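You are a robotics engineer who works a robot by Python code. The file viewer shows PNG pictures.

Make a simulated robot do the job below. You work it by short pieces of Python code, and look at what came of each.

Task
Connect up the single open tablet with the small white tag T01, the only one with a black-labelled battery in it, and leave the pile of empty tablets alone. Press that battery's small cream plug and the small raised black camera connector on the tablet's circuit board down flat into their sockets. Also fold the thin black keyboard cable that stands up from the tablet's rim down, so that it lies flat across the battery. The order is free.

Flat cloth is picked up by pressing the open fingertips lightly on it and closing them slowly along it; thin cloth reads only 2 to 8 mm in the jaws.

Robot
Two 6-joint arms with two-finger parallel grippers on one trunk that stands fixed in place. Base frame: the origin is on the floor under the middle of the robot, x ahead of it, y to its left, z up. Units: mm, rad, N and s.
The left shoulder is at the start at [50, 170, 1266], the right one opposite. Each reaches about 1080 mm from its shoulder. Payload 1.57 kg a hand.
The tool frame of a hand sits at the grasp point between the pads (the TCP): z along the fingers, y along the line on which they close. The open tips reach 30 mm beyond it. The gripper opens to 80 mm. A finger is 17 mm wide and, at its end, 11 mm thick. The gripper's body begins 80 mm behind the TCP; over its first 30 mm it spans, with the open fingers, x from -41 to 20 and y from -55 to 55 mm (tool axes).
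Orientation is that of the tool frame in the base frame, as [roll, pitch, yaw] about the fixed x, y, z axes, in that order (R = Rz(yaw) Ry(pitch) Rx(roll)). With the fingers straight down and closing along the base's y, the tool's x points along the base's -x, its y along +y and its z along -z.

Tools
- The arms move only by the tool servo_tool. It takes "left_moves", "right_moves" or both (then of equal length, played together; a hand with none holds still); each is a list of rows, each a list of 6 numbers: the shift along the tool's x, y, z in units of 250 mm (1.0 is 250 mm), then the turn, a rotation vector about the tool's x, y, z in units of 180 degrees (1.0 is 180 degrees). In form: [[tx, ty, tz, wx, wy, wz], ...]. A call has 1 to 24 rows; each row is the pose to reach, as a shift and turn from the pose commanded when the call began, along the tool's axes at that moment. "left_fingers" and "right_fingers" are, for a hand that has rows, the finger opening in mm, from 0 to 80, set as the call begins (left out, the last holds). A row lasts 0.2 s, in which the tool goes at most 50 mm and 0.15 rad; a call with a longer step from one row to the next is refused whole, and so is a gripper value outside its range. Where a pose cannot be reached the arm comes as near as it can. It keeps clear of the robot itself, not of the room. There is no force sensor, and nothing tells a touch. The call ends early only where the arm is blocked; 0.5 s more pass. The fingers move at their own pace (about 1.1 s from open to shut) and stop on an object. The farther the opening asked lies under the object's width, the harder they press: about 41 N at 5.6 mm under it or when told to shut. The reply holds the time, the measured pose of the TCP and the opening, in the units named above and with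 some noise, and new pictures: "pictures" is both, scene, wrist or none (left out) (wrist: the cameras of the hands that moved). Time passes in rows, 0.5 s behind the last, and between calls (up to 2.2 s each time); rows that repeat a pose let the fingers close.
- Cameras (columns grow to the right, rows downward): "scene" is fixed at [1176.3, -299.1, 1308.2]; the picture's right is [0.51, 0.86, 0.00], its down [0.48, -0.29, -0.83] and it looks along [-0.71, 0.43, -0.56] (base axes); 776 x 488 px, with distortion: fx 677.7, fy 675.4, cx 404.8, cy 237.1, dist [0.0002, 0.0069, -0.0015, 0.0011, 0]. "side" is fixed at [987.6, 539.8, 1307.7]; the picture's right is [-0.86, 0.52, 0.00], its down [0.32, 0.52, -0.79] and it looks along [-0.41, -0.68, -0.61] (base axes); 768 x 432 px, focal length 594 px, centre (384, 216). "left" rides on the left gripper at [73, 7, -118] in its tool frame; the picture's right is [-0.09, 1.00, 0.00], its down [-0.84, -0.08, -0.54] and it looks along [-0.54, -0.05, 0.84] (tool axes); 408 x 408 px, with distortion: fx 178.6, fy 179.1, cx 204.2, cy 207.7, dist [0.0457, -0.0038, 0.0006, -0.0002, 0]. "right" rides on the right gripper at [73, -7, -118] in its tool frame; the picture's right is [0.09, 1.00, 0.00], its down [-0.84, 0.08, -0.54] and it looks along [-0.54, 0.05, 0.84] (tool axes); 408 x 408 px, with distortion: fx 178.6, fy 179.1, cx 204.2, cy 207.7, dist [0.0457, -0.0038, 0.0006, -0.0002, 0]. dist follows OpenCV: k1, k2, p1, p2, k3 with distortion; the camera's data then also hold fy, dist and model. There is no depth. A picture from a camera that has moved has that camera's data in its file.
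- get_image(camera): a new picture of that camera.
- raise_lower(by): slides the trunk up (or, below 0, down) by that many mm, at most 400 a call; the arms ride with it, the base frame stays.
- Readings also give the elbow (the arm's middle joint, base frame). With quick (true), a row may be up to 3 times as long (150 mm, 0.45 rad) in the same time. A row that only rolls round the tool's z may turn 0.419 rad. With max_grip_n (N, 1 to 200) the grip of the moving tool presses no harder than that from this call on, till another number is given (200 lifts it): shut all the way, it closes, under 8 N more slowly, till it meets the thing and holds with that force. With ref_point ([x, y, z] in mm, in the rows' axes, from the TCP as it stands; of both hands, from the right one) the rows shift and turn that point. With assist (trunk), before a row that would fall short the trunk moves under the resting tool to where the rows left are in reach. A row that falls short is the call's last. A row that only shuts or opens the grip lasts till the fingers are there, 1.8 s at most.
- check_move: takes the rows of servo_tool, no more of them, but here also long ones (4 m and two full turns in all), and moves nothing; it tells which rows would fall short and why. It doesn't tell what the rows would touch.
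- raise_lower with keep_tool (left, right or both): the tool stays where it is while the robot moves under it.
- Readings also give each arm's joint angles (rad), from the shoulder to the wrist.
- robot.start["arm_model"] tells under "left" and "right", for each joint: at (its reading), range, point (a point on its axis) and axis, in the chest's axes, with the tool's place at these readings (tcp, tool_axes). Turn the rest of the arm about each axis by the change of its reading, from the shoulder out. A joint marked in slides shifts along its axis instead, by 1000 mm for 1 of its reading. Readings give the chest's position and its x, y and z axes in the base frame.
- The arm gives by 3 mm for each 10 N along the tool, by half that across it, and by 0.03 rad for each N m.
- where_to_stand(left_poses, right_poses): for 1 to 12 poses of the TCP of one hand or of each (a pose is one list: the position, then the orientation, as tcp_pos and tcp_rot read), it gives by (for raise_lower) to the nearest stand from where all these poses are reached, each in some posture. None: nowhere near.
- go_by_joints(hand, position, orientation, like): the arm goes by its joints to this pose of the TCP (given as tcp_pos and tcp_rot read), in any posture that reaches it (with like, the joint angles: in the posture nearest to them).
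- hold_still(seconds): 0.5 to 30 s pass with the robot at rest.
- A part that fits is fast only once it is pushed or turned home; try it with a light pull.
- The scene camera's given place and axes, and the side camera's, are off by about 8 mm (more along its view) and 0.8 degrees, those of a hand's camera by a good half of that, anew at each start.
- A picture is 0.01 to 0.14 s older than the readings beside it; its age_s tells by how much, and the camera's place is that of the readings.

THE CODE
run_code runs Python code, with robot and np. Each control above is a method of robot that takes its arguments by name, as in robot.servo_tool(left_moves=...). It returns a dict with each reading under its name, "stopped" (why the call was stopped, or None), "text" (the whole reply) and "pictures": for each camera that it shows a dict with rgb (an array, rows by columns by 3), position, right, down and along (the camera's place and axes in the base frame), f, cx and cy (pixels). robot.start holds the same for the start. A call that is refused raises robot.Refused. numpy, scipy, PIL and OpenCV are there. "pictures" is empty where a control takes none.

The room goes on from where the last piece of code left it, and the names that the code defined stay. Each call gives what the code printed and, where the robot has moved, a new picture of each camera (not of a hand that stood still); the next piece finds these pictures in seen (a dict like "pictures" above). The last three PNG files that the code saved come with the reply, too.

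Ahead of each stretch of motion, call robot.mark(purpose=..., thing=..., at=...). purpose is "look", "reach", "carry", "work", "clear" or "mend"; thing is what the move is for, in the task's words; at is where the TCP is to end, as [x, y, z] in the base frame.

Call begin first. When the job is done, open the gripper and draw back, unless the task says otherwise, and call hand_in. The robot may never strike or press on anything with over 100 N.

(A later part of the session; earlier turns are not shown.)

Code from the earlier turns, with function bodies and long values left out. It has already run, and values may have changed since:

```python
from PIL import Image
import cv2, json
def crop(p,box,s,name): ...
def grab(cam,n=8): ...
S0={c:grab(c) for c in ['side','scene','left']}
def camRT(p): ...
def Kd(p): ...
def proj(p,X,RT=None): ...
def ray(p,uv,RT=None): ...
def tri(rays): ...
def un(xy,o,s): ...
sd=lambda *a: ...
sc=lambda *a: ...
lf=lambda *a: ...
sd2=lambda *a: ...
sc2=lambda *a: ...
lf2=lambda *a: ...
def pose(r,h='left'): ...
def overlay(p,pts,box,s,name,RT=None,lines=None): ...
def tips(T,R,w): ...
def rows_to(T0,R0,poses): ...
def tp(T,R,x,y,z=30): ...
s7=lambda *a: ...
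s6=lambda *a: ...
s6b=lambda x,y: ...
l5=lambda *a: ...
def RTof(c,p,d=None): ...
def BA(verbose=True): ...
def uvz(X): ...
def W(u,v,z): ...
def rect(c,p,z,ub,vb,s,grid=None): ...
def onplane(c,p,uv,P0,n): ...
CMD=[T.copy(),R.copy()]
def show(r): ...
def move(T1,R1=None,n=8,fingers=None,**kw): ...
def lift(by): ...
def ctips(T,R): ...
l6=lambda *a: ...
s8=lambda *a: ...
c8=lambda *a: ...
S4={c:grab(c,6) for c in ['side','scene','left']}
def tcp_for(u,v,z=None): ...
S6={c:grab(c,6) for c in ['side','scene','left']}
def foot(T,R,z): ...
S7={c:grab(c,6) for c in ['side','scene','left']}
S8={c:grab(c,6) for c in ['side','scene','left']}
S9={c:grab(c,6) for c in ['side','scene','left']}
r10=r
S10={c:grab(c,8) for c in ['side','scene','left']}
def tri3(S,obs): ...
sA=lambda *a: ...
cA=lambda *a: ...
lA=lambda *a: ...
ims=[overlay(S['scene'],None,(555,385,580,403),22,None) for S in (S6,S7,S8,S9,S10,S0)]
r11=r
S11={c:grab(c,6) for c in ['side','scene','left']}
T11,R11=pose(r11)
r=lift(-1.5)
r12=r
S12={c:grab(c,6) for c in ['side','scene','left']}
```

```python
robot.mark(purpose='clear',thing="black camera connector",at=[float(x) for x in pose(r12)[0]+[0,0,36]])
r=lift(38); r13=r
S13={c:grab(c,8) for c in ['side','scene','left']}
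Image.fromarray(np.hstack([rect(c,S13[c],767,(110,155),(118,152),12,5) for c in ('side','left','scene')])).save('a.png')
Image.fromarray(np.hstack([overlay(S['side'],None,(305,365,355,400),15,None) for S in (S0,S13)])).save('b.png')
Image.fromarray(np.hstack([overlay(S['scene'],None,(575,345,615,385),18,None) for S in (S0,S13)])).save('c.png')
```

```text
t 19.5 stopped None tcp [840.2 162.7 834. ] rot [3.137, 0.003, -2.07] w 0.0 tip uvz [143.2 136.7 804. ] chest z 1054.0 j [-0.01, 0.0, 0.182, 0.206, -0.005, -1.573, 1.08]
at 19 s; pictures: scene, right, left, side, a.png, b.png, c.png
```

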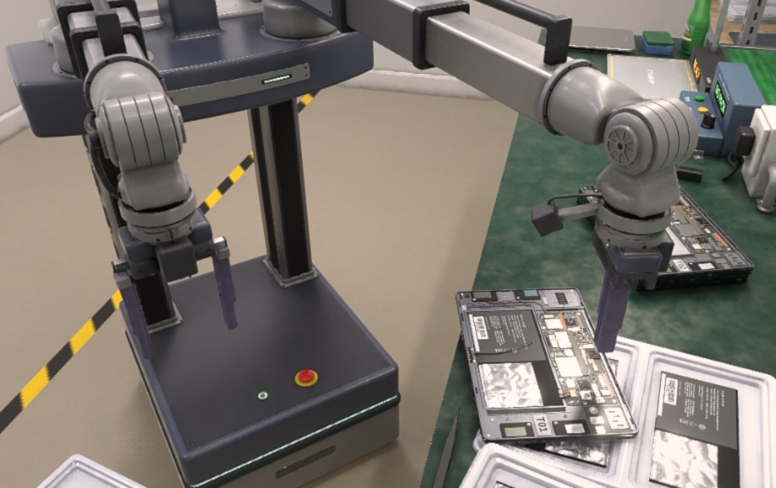

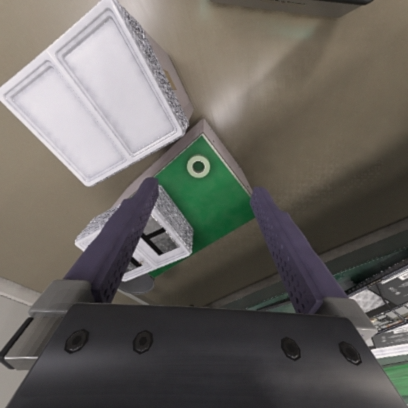

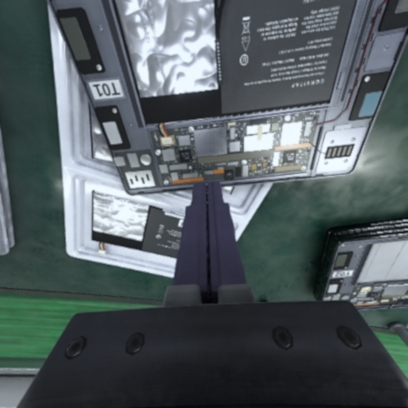

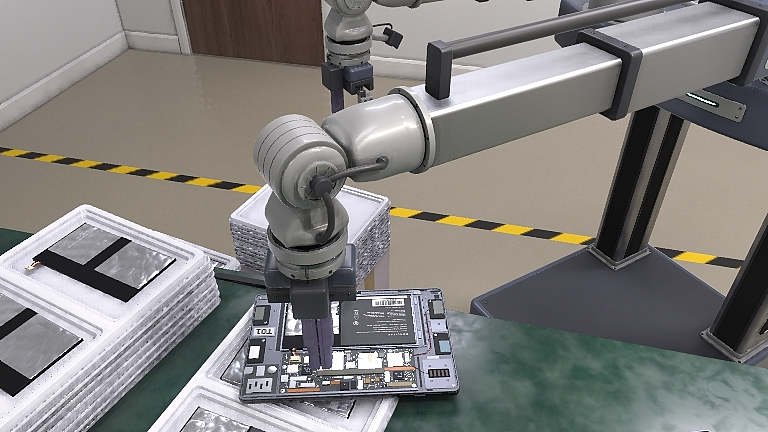

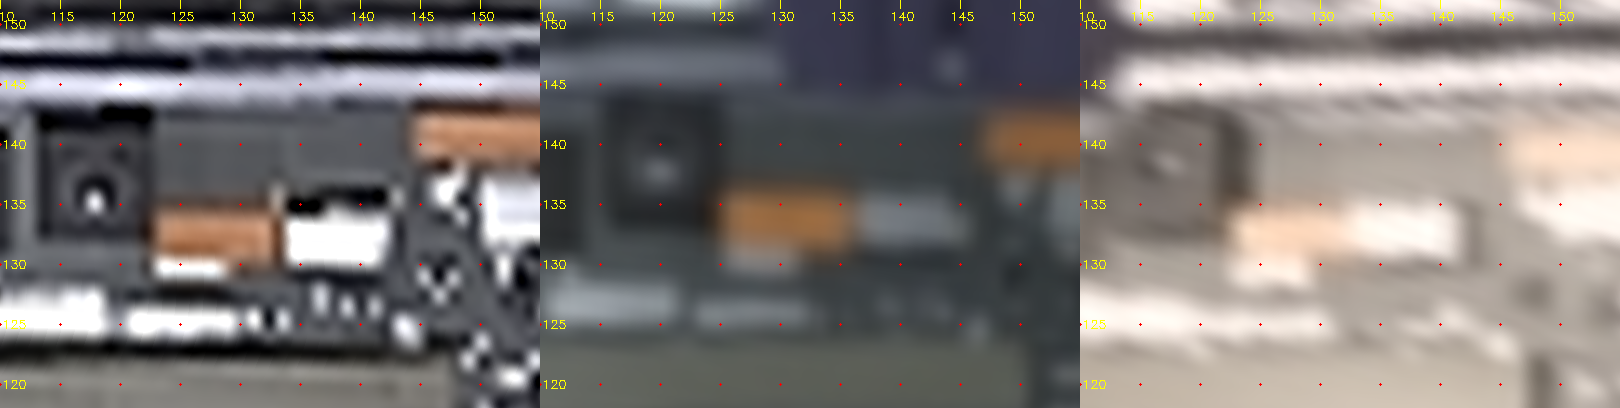

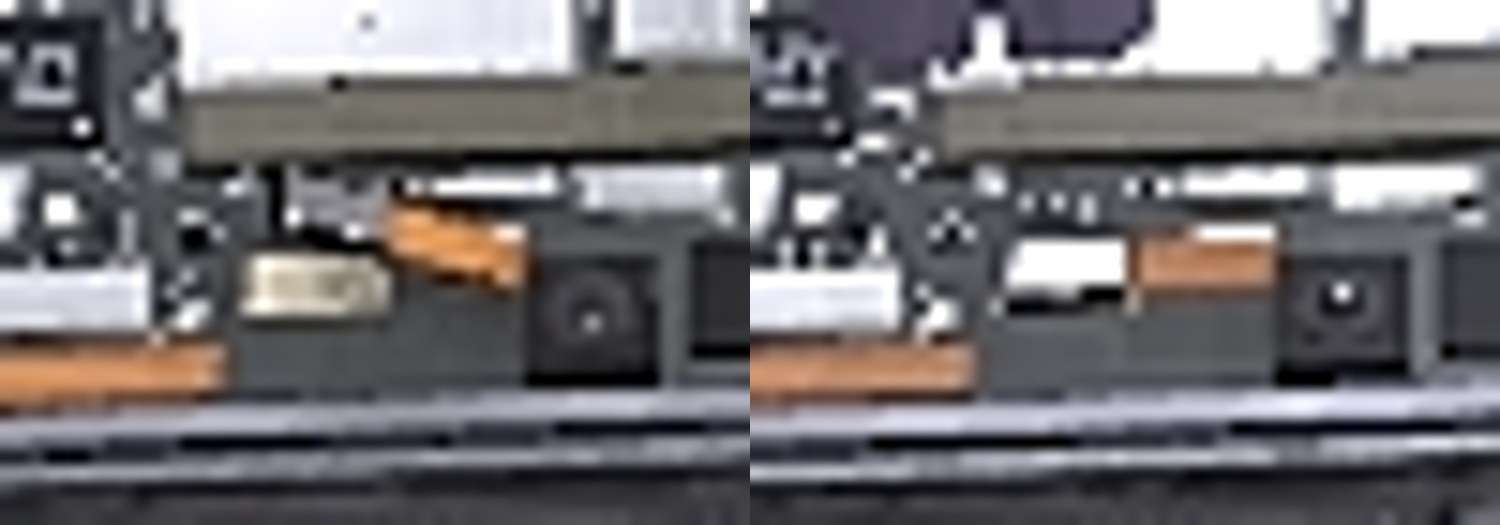

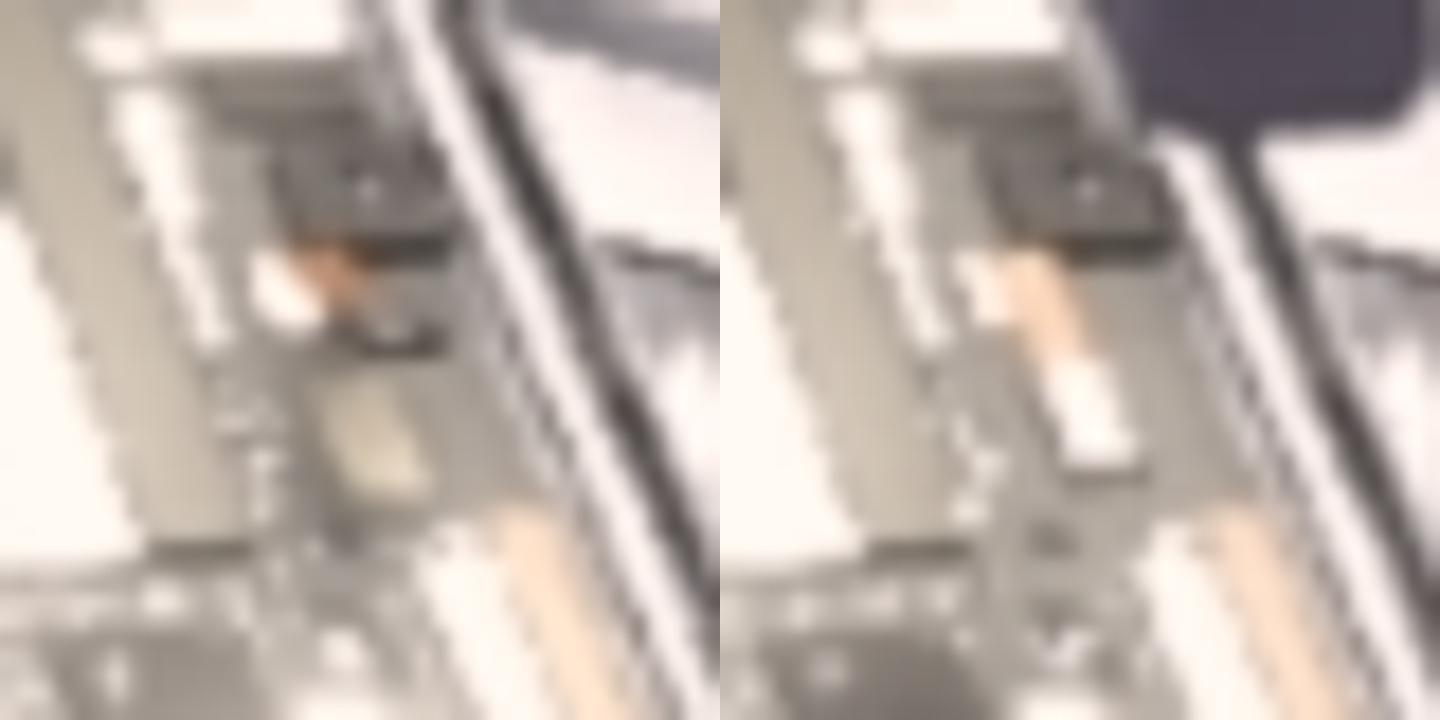

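```python
CMD[0]=np.r_[np.mean([pose(x)[0][:2] for x in (r10,r11,r12,r13)],0),pose(r13)[0][2]]
CMD[1]=pose(r13)[1]
robot.mark(purpose='mend',thing="keyboard cable",at=[float(x) for x in tcp_for(126,50,770)])
r=move(tcp_for(126,50),n=7); r14=r
S14={c:grab(c,6) for c in ['side','scene','left']}
T14,R14=pose(r14)
overlay(S14['side'],None,(280,270,410,400),8,'a.png',RTof('side',S14['side']),[foot(T14,R14,769)])
overlay(S14['scene'],None,(450,290,620,420),8,'b.png',RTof('scene',S14['scene']),[foot(T14,R14,769)])
```

```text
t 21.2 stopped None tcp [782.3  93.1 834.5] rot [3.137, 0.003, -2.07] w 0.0 tip uvz [125.5  47.9 804.5] chest z 1054.0 j [-0.105, 0.0, 0.155, 0.182, -0.005, -1.573, 1.175]
at 21 s; pictures: scene, left, side, a.png, b.png
```

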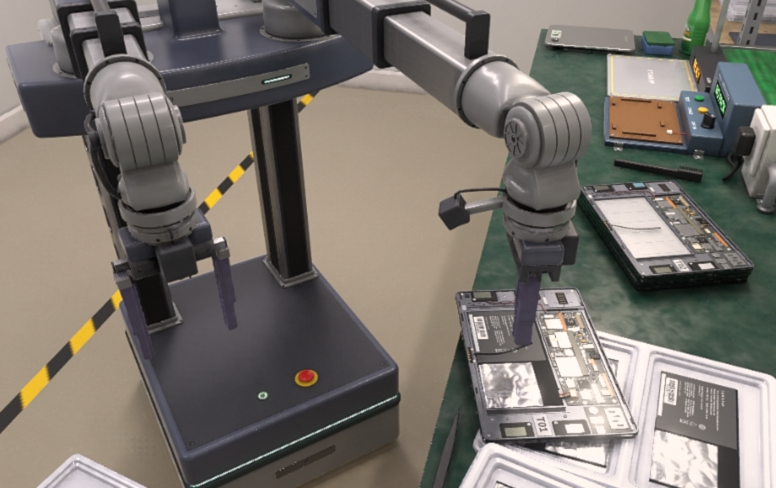

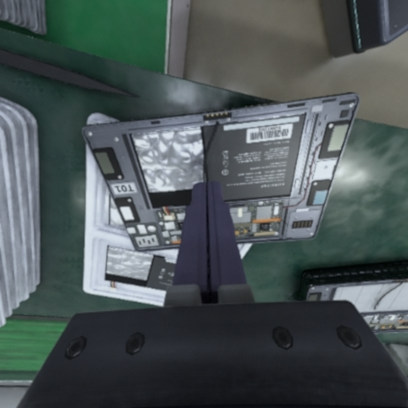

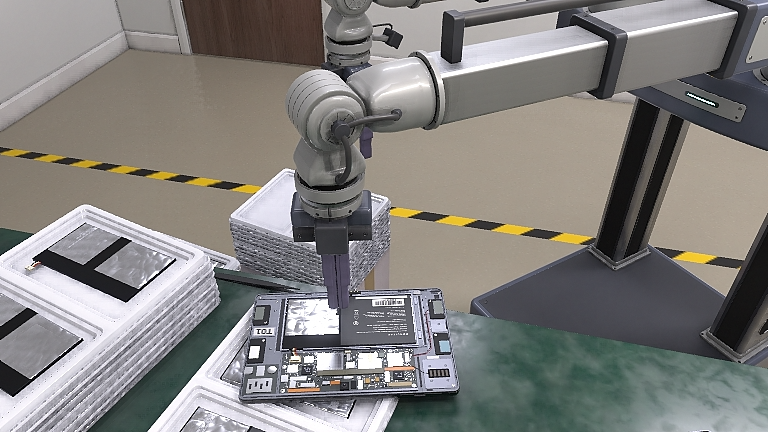

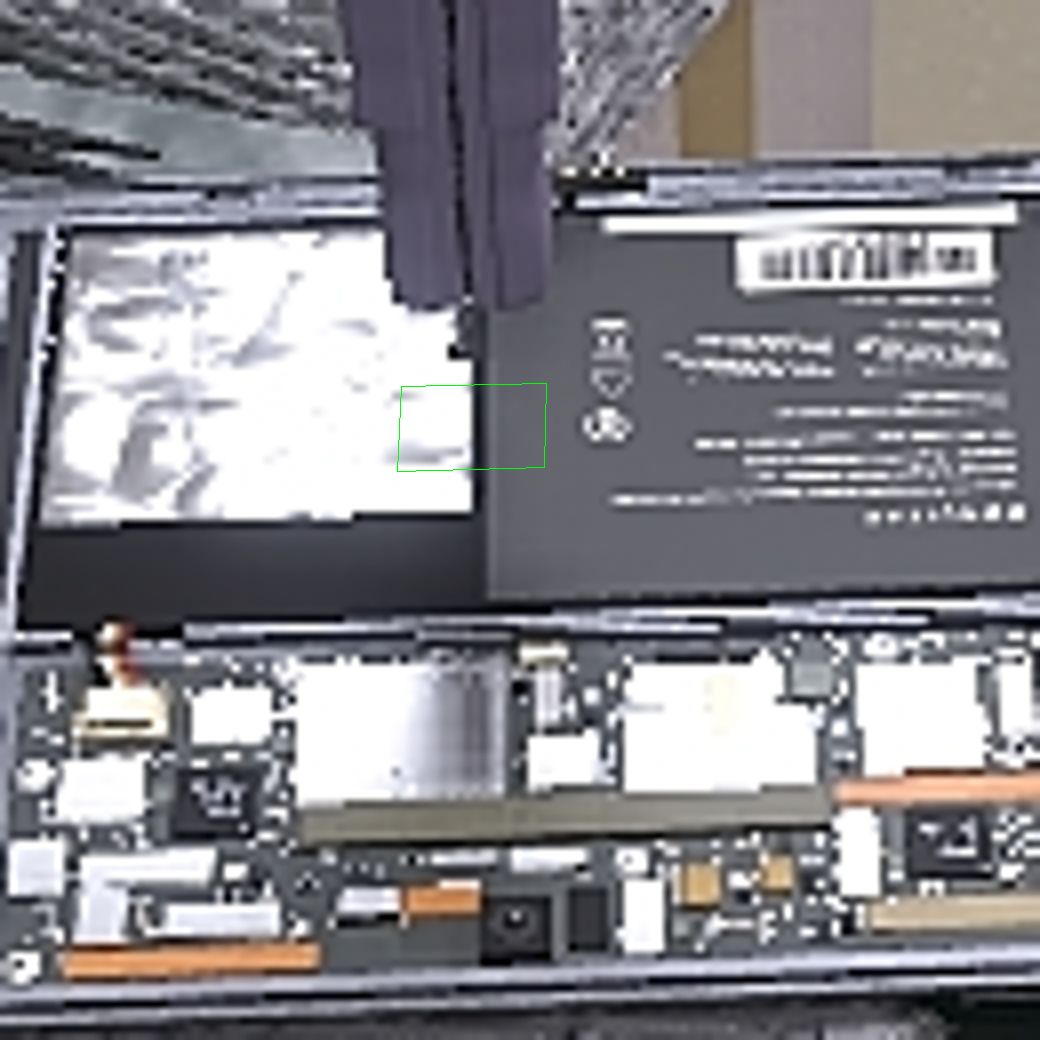

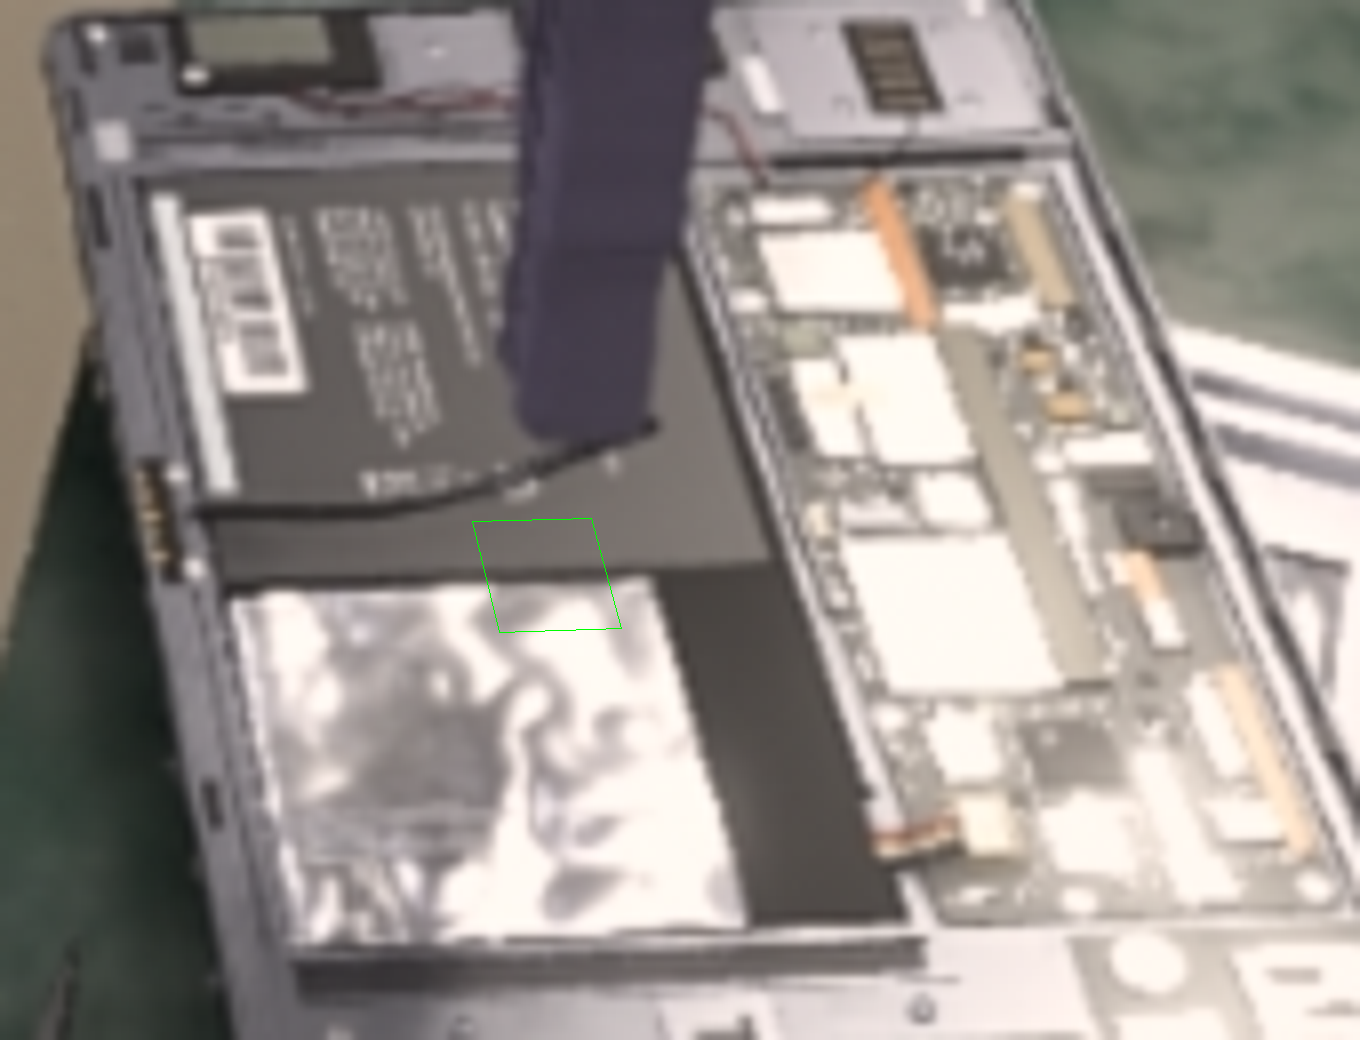

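```python
robot.mark(purpose='work',thing="keyboard cable",at=[float(x) for x in pose(r14)[0]+[0,0,-34.7]])
r=lift(-34.7); r15=r
S15={c:grab(c,6) for c in ['side','scene','left']}
ims=[overlay(S['scene'],None,(465,325,585,410),7,None) for S in (S4,S15)]
Image.fromarray(np.hstack(ims)).save('a.png')
ims=[overlay(S['side'],None,(280,280,395,395),7,None) for S in (S4,S15)]
Image.fromarray(np.hstack(ims)).save('b.png')
```

```text
t 22.1 stopped None tcp [782.7  94.6 799.1] rot [3.138, 0.003, -2.07] w 0.0 tip uvz [125.1  49.4 769.1] chest z 1018.8 j [-0.105, 0.0, 0.157, 0.182, -0.005, -1.573, 1.173]
at 22 s; pictures: scene, right, left, side, a.png, b.png
```

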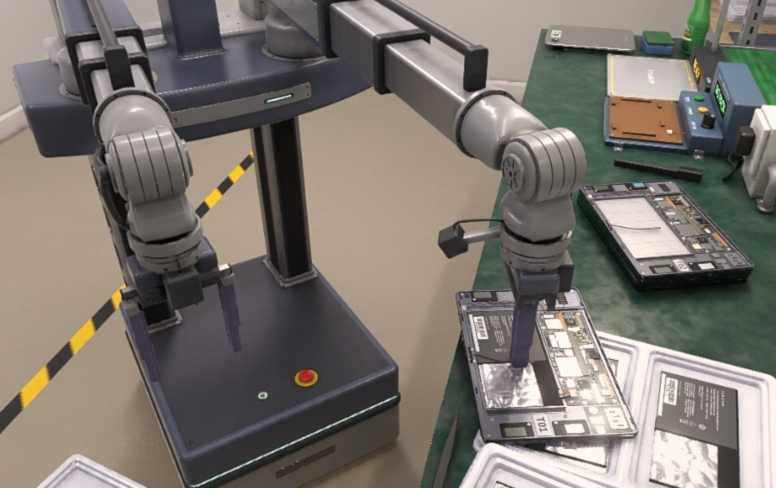

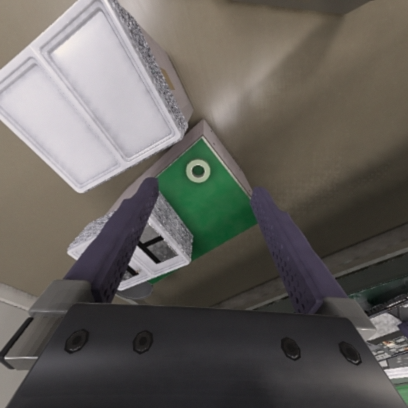

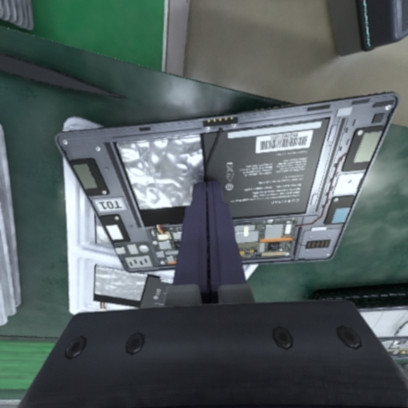

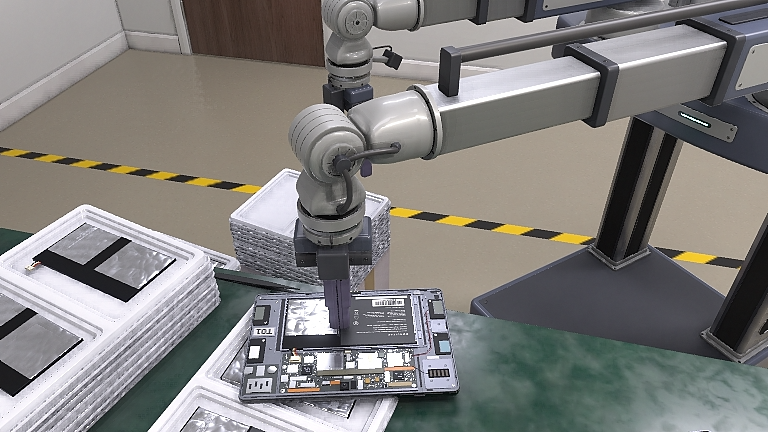

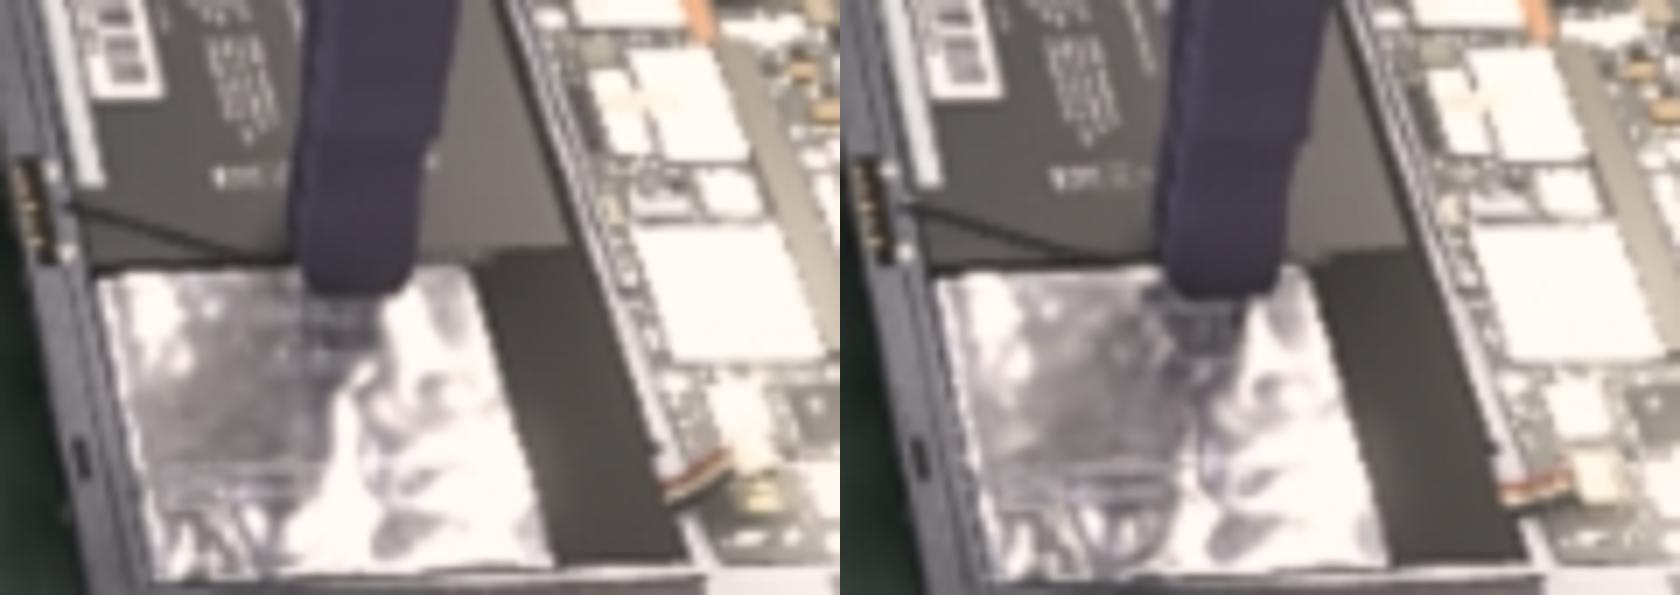

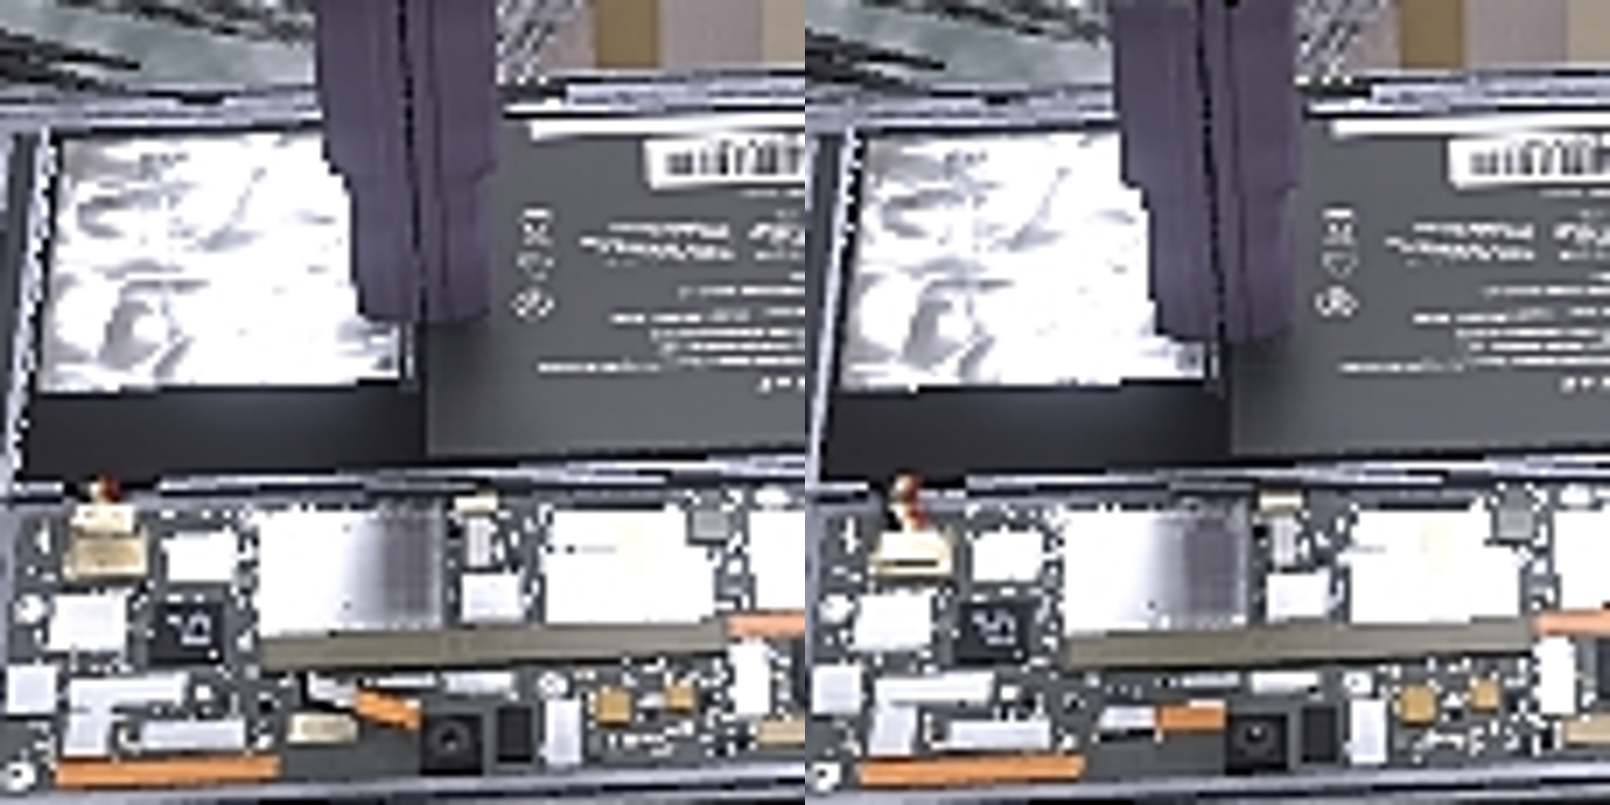

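```python
robot.mark(purpose='clear',thing="keyboard cable",at=[float(x) for x in pose(r15)[0]+[0,0,130]])
r=lift(130); r16=r
S16={c:grab(c,8) for c in ['side','scene','left']}
crop(S16['side'],(270,280,410,400),9,'a.png')
crop(S16['scene'],(460,320,620,420),9,'b.png')
Image.fromarray(np.hstack([overlay(S['scene'],None,(465,335,555,380),9,None) for S in (S6,S16)])).save('c.png')
for nm,S in dict(S8=S8,S10=S10,S14=S14,S16=S16).items():
    a=S['scene']['rgb'].astype(float); out=[]
    for x in range(559,570):
        col=a[386:400,x]; red=(col[:,0]-col[:,1])/(col.mean(1)+20); red=np.clip(red-np.median(red)-.02,0,None)**2
        out.append(round(float((red*np.arange(386,400)).sum()/(red.sum()+1e-9)),2))
    print(nm,out)
```

```text
t 24.1 stopped None tcp [782.5  95.4 929.1] rot [3.137, 0.003, -2.07] w 0.0 tip uvz [124.5  50.  899.1] chest z 1150.1 j [-0.103, 0.0, 0.155, 0.18, -0.005, -1.574, 1.173]
S8 [394.36, 394.3, 394.21, 394.11, 393.93, 393.58, 393.18, 393.01, 0.0, 0.0, 0.0]
S10 [394.67, 394.35, 394.28, 394.22, 393.94, 393.66, 393.3, 393.03, 392.74, 392.65, 392.85]
S14 [394.39, 394.21, 394.19, 394.15, 393.89, 393.65, 393.21, 392.96, 392.62, 392.52, 392.6]
S16 [394.42, 394.21, 394.17, 394.12, 393.89, 393.59, 393.22, 392.93, 392.55, 392.46, 392.65]
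at 24 s; pictures: scene, right, left, side, a.png, b.png, c.png
```

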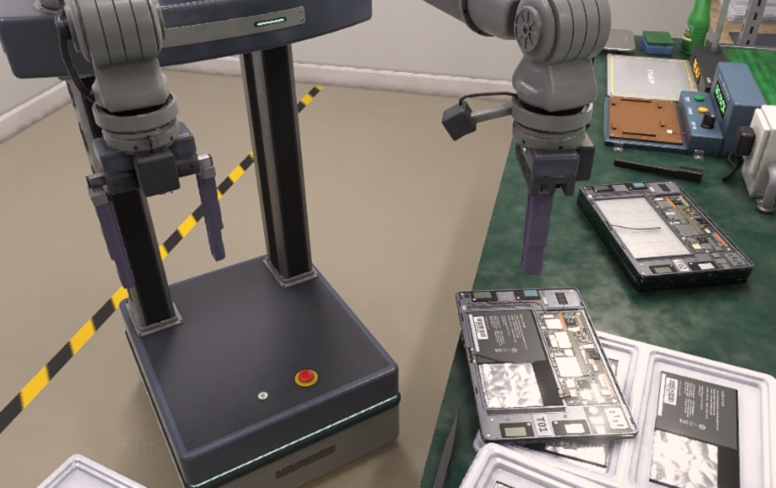

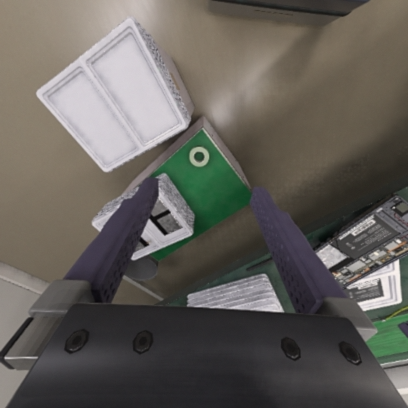

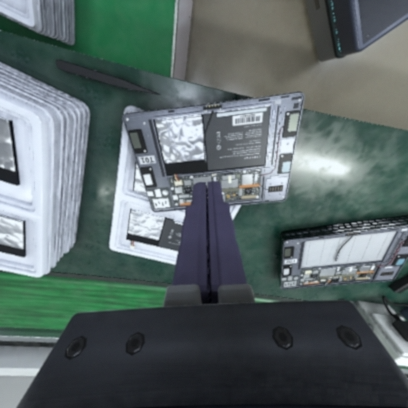

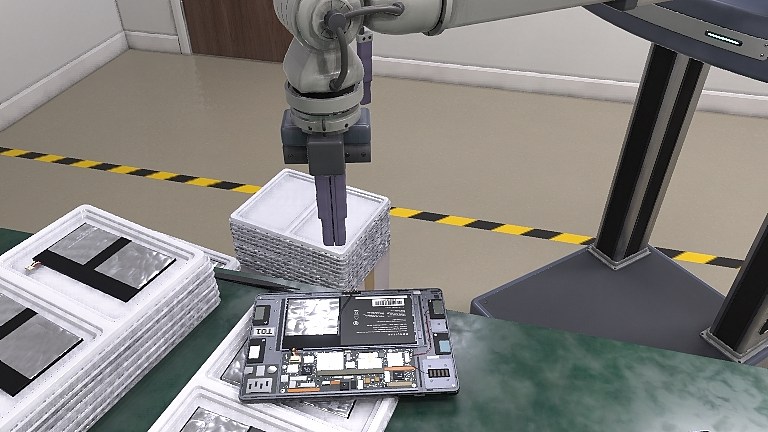

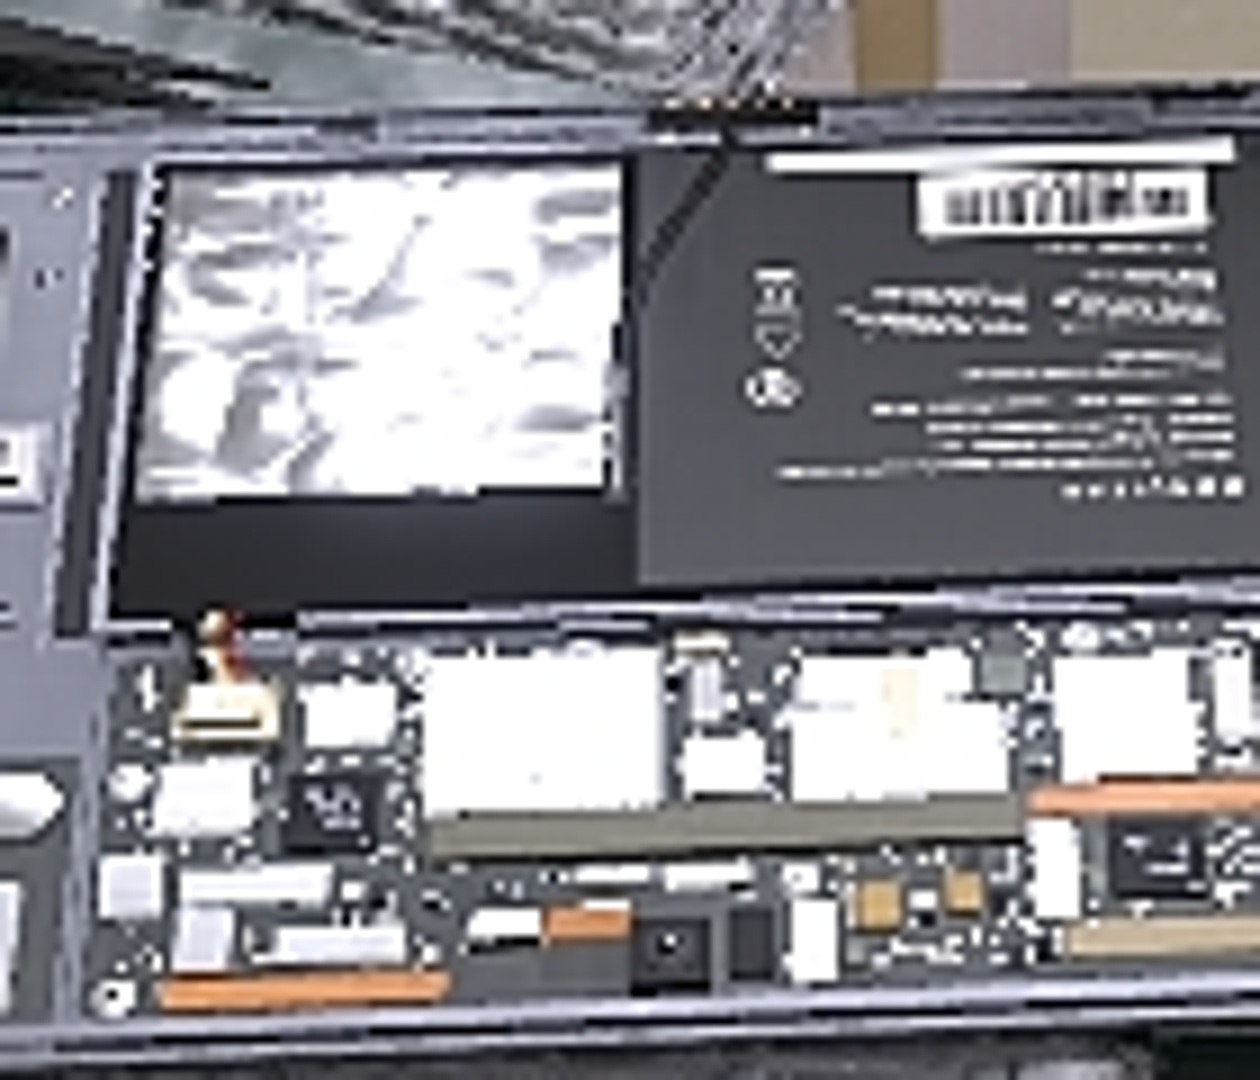

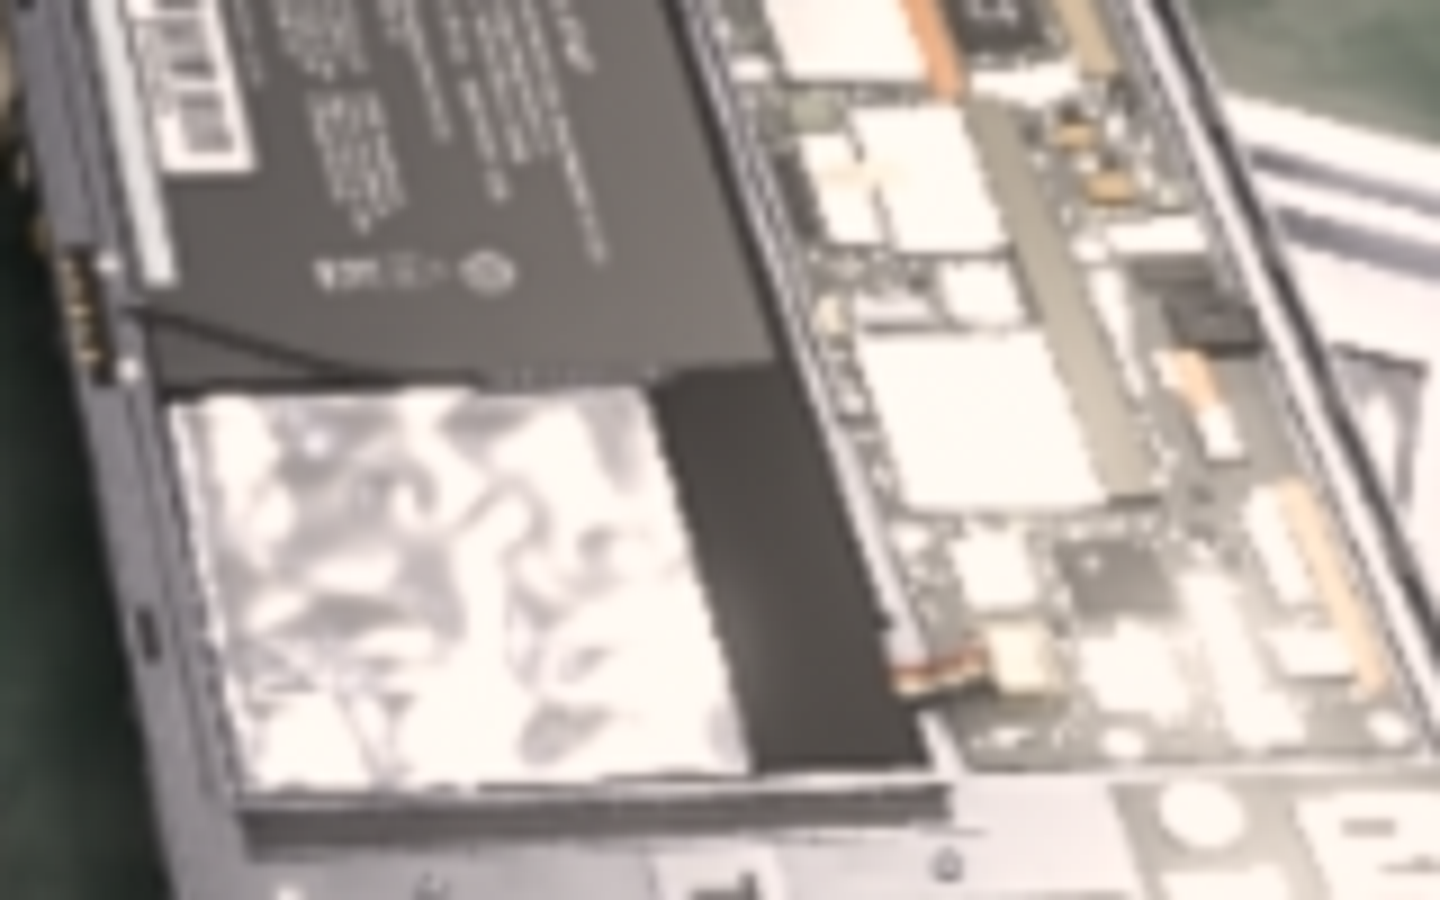

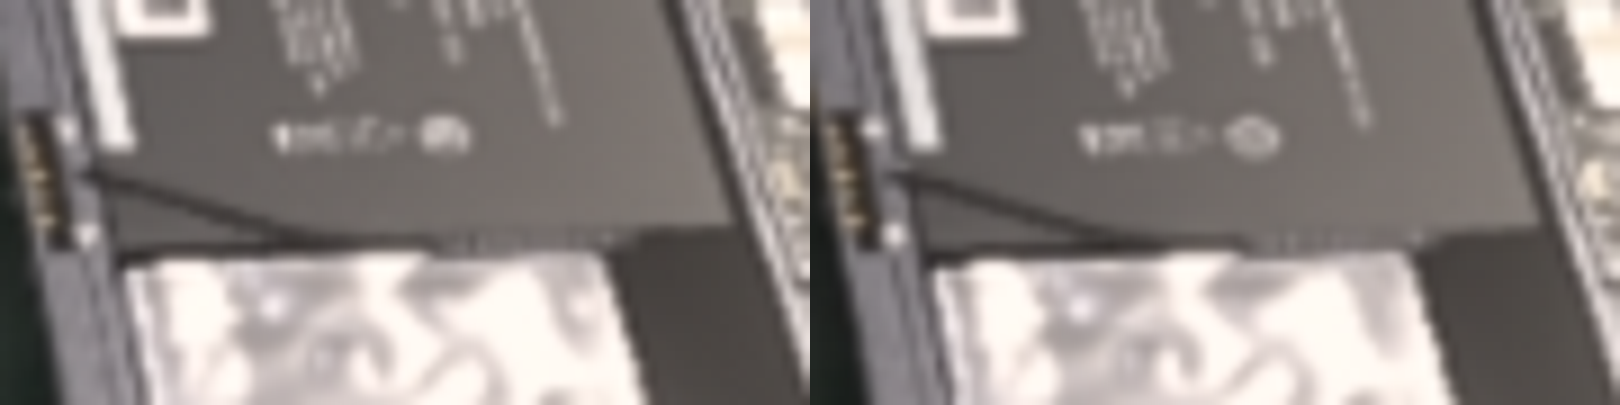

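```python
CMD[0],CMD[1]=pose(r16)
Tend=np.array([660,110,CMD[0][2]])
robot.mark(purpose='clear',thing="tablet T01",at=[float(x) for x in Tend])
r=move(Tend,n=8,fingers=80); r17=r
S17={c:grab(c,8) for c in ['side','scene','left']}
crop(S17['side'],(270,280,410,400),9,'a.png')
crop(S17['scene'],(460,320,620,420),9,'b.png')
for c,box in (('scene',(465,330,615,410)),('side',(280,290,360,395))):
    a=S16[c]['rgb'][box[1]:box[3],box[0]:box[2]].mean(2).astype(np.float32); b=S17[c]['rgb'][box[1]:box[3],box[0]:box[2]].mean(2).astype(np.float32); z=S0[c]['rgb'][box[1]:box[3],box[0]:box[2]].mean(2).astype(np.float32)
    print(c,'shift since start',cv2.phaseCorrelate(z,b)[0])
```

```text
t 26.3 stopped None tcp [660.3 108.9 930.2] rot [-3.14, 0.002, -2.07] w 80.0 tip uvz [ 10.9   3.6 900.2] chest z 1150.1 j [-0.099, 0.0, 0.094, 0.117, -0.002, -1.567, 1.169]
scene shift since start (-0.18272115026110214, 0.05045603677721999)
side shift since start (-0.11736526359301536, -0.2720037919420406)
at 26 s; pictures: scene, left, side, a.png, b.png
```

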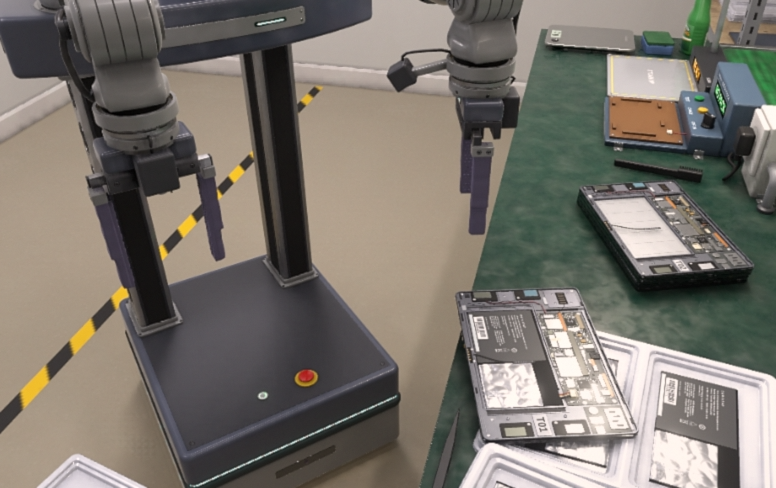

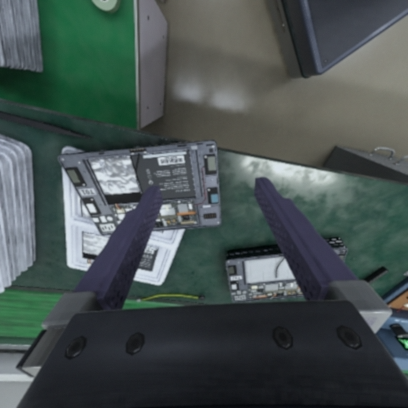

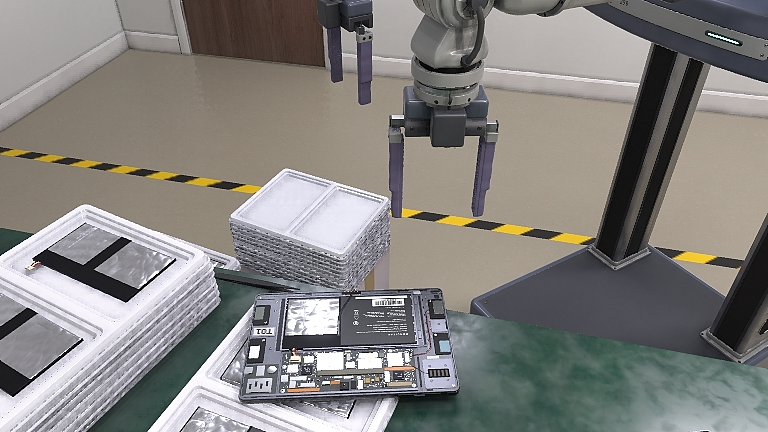

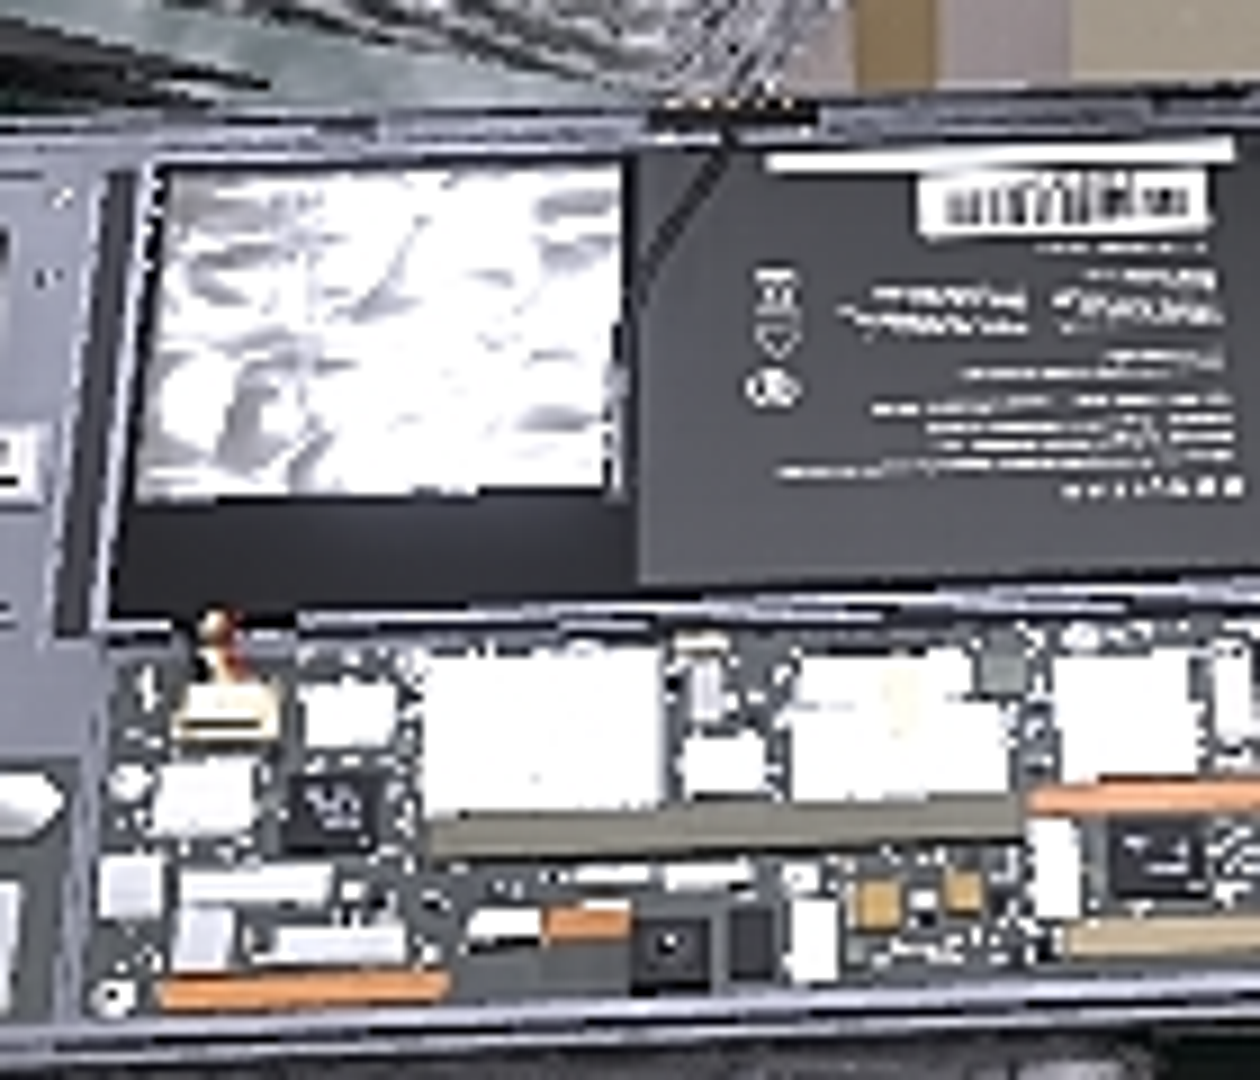

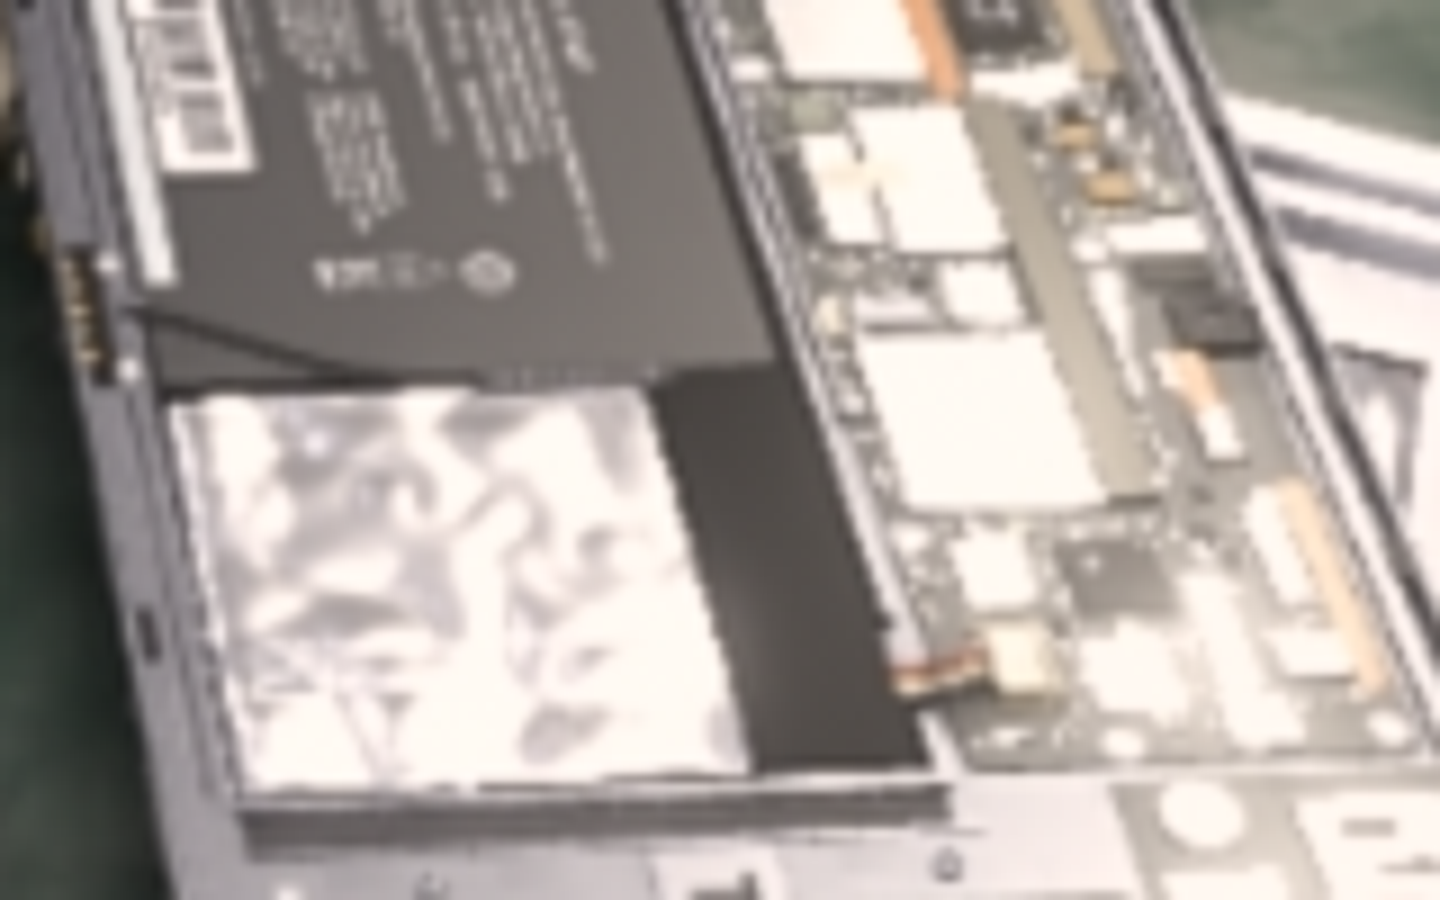

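Request:
hand_in()

```text
Handed in.
```

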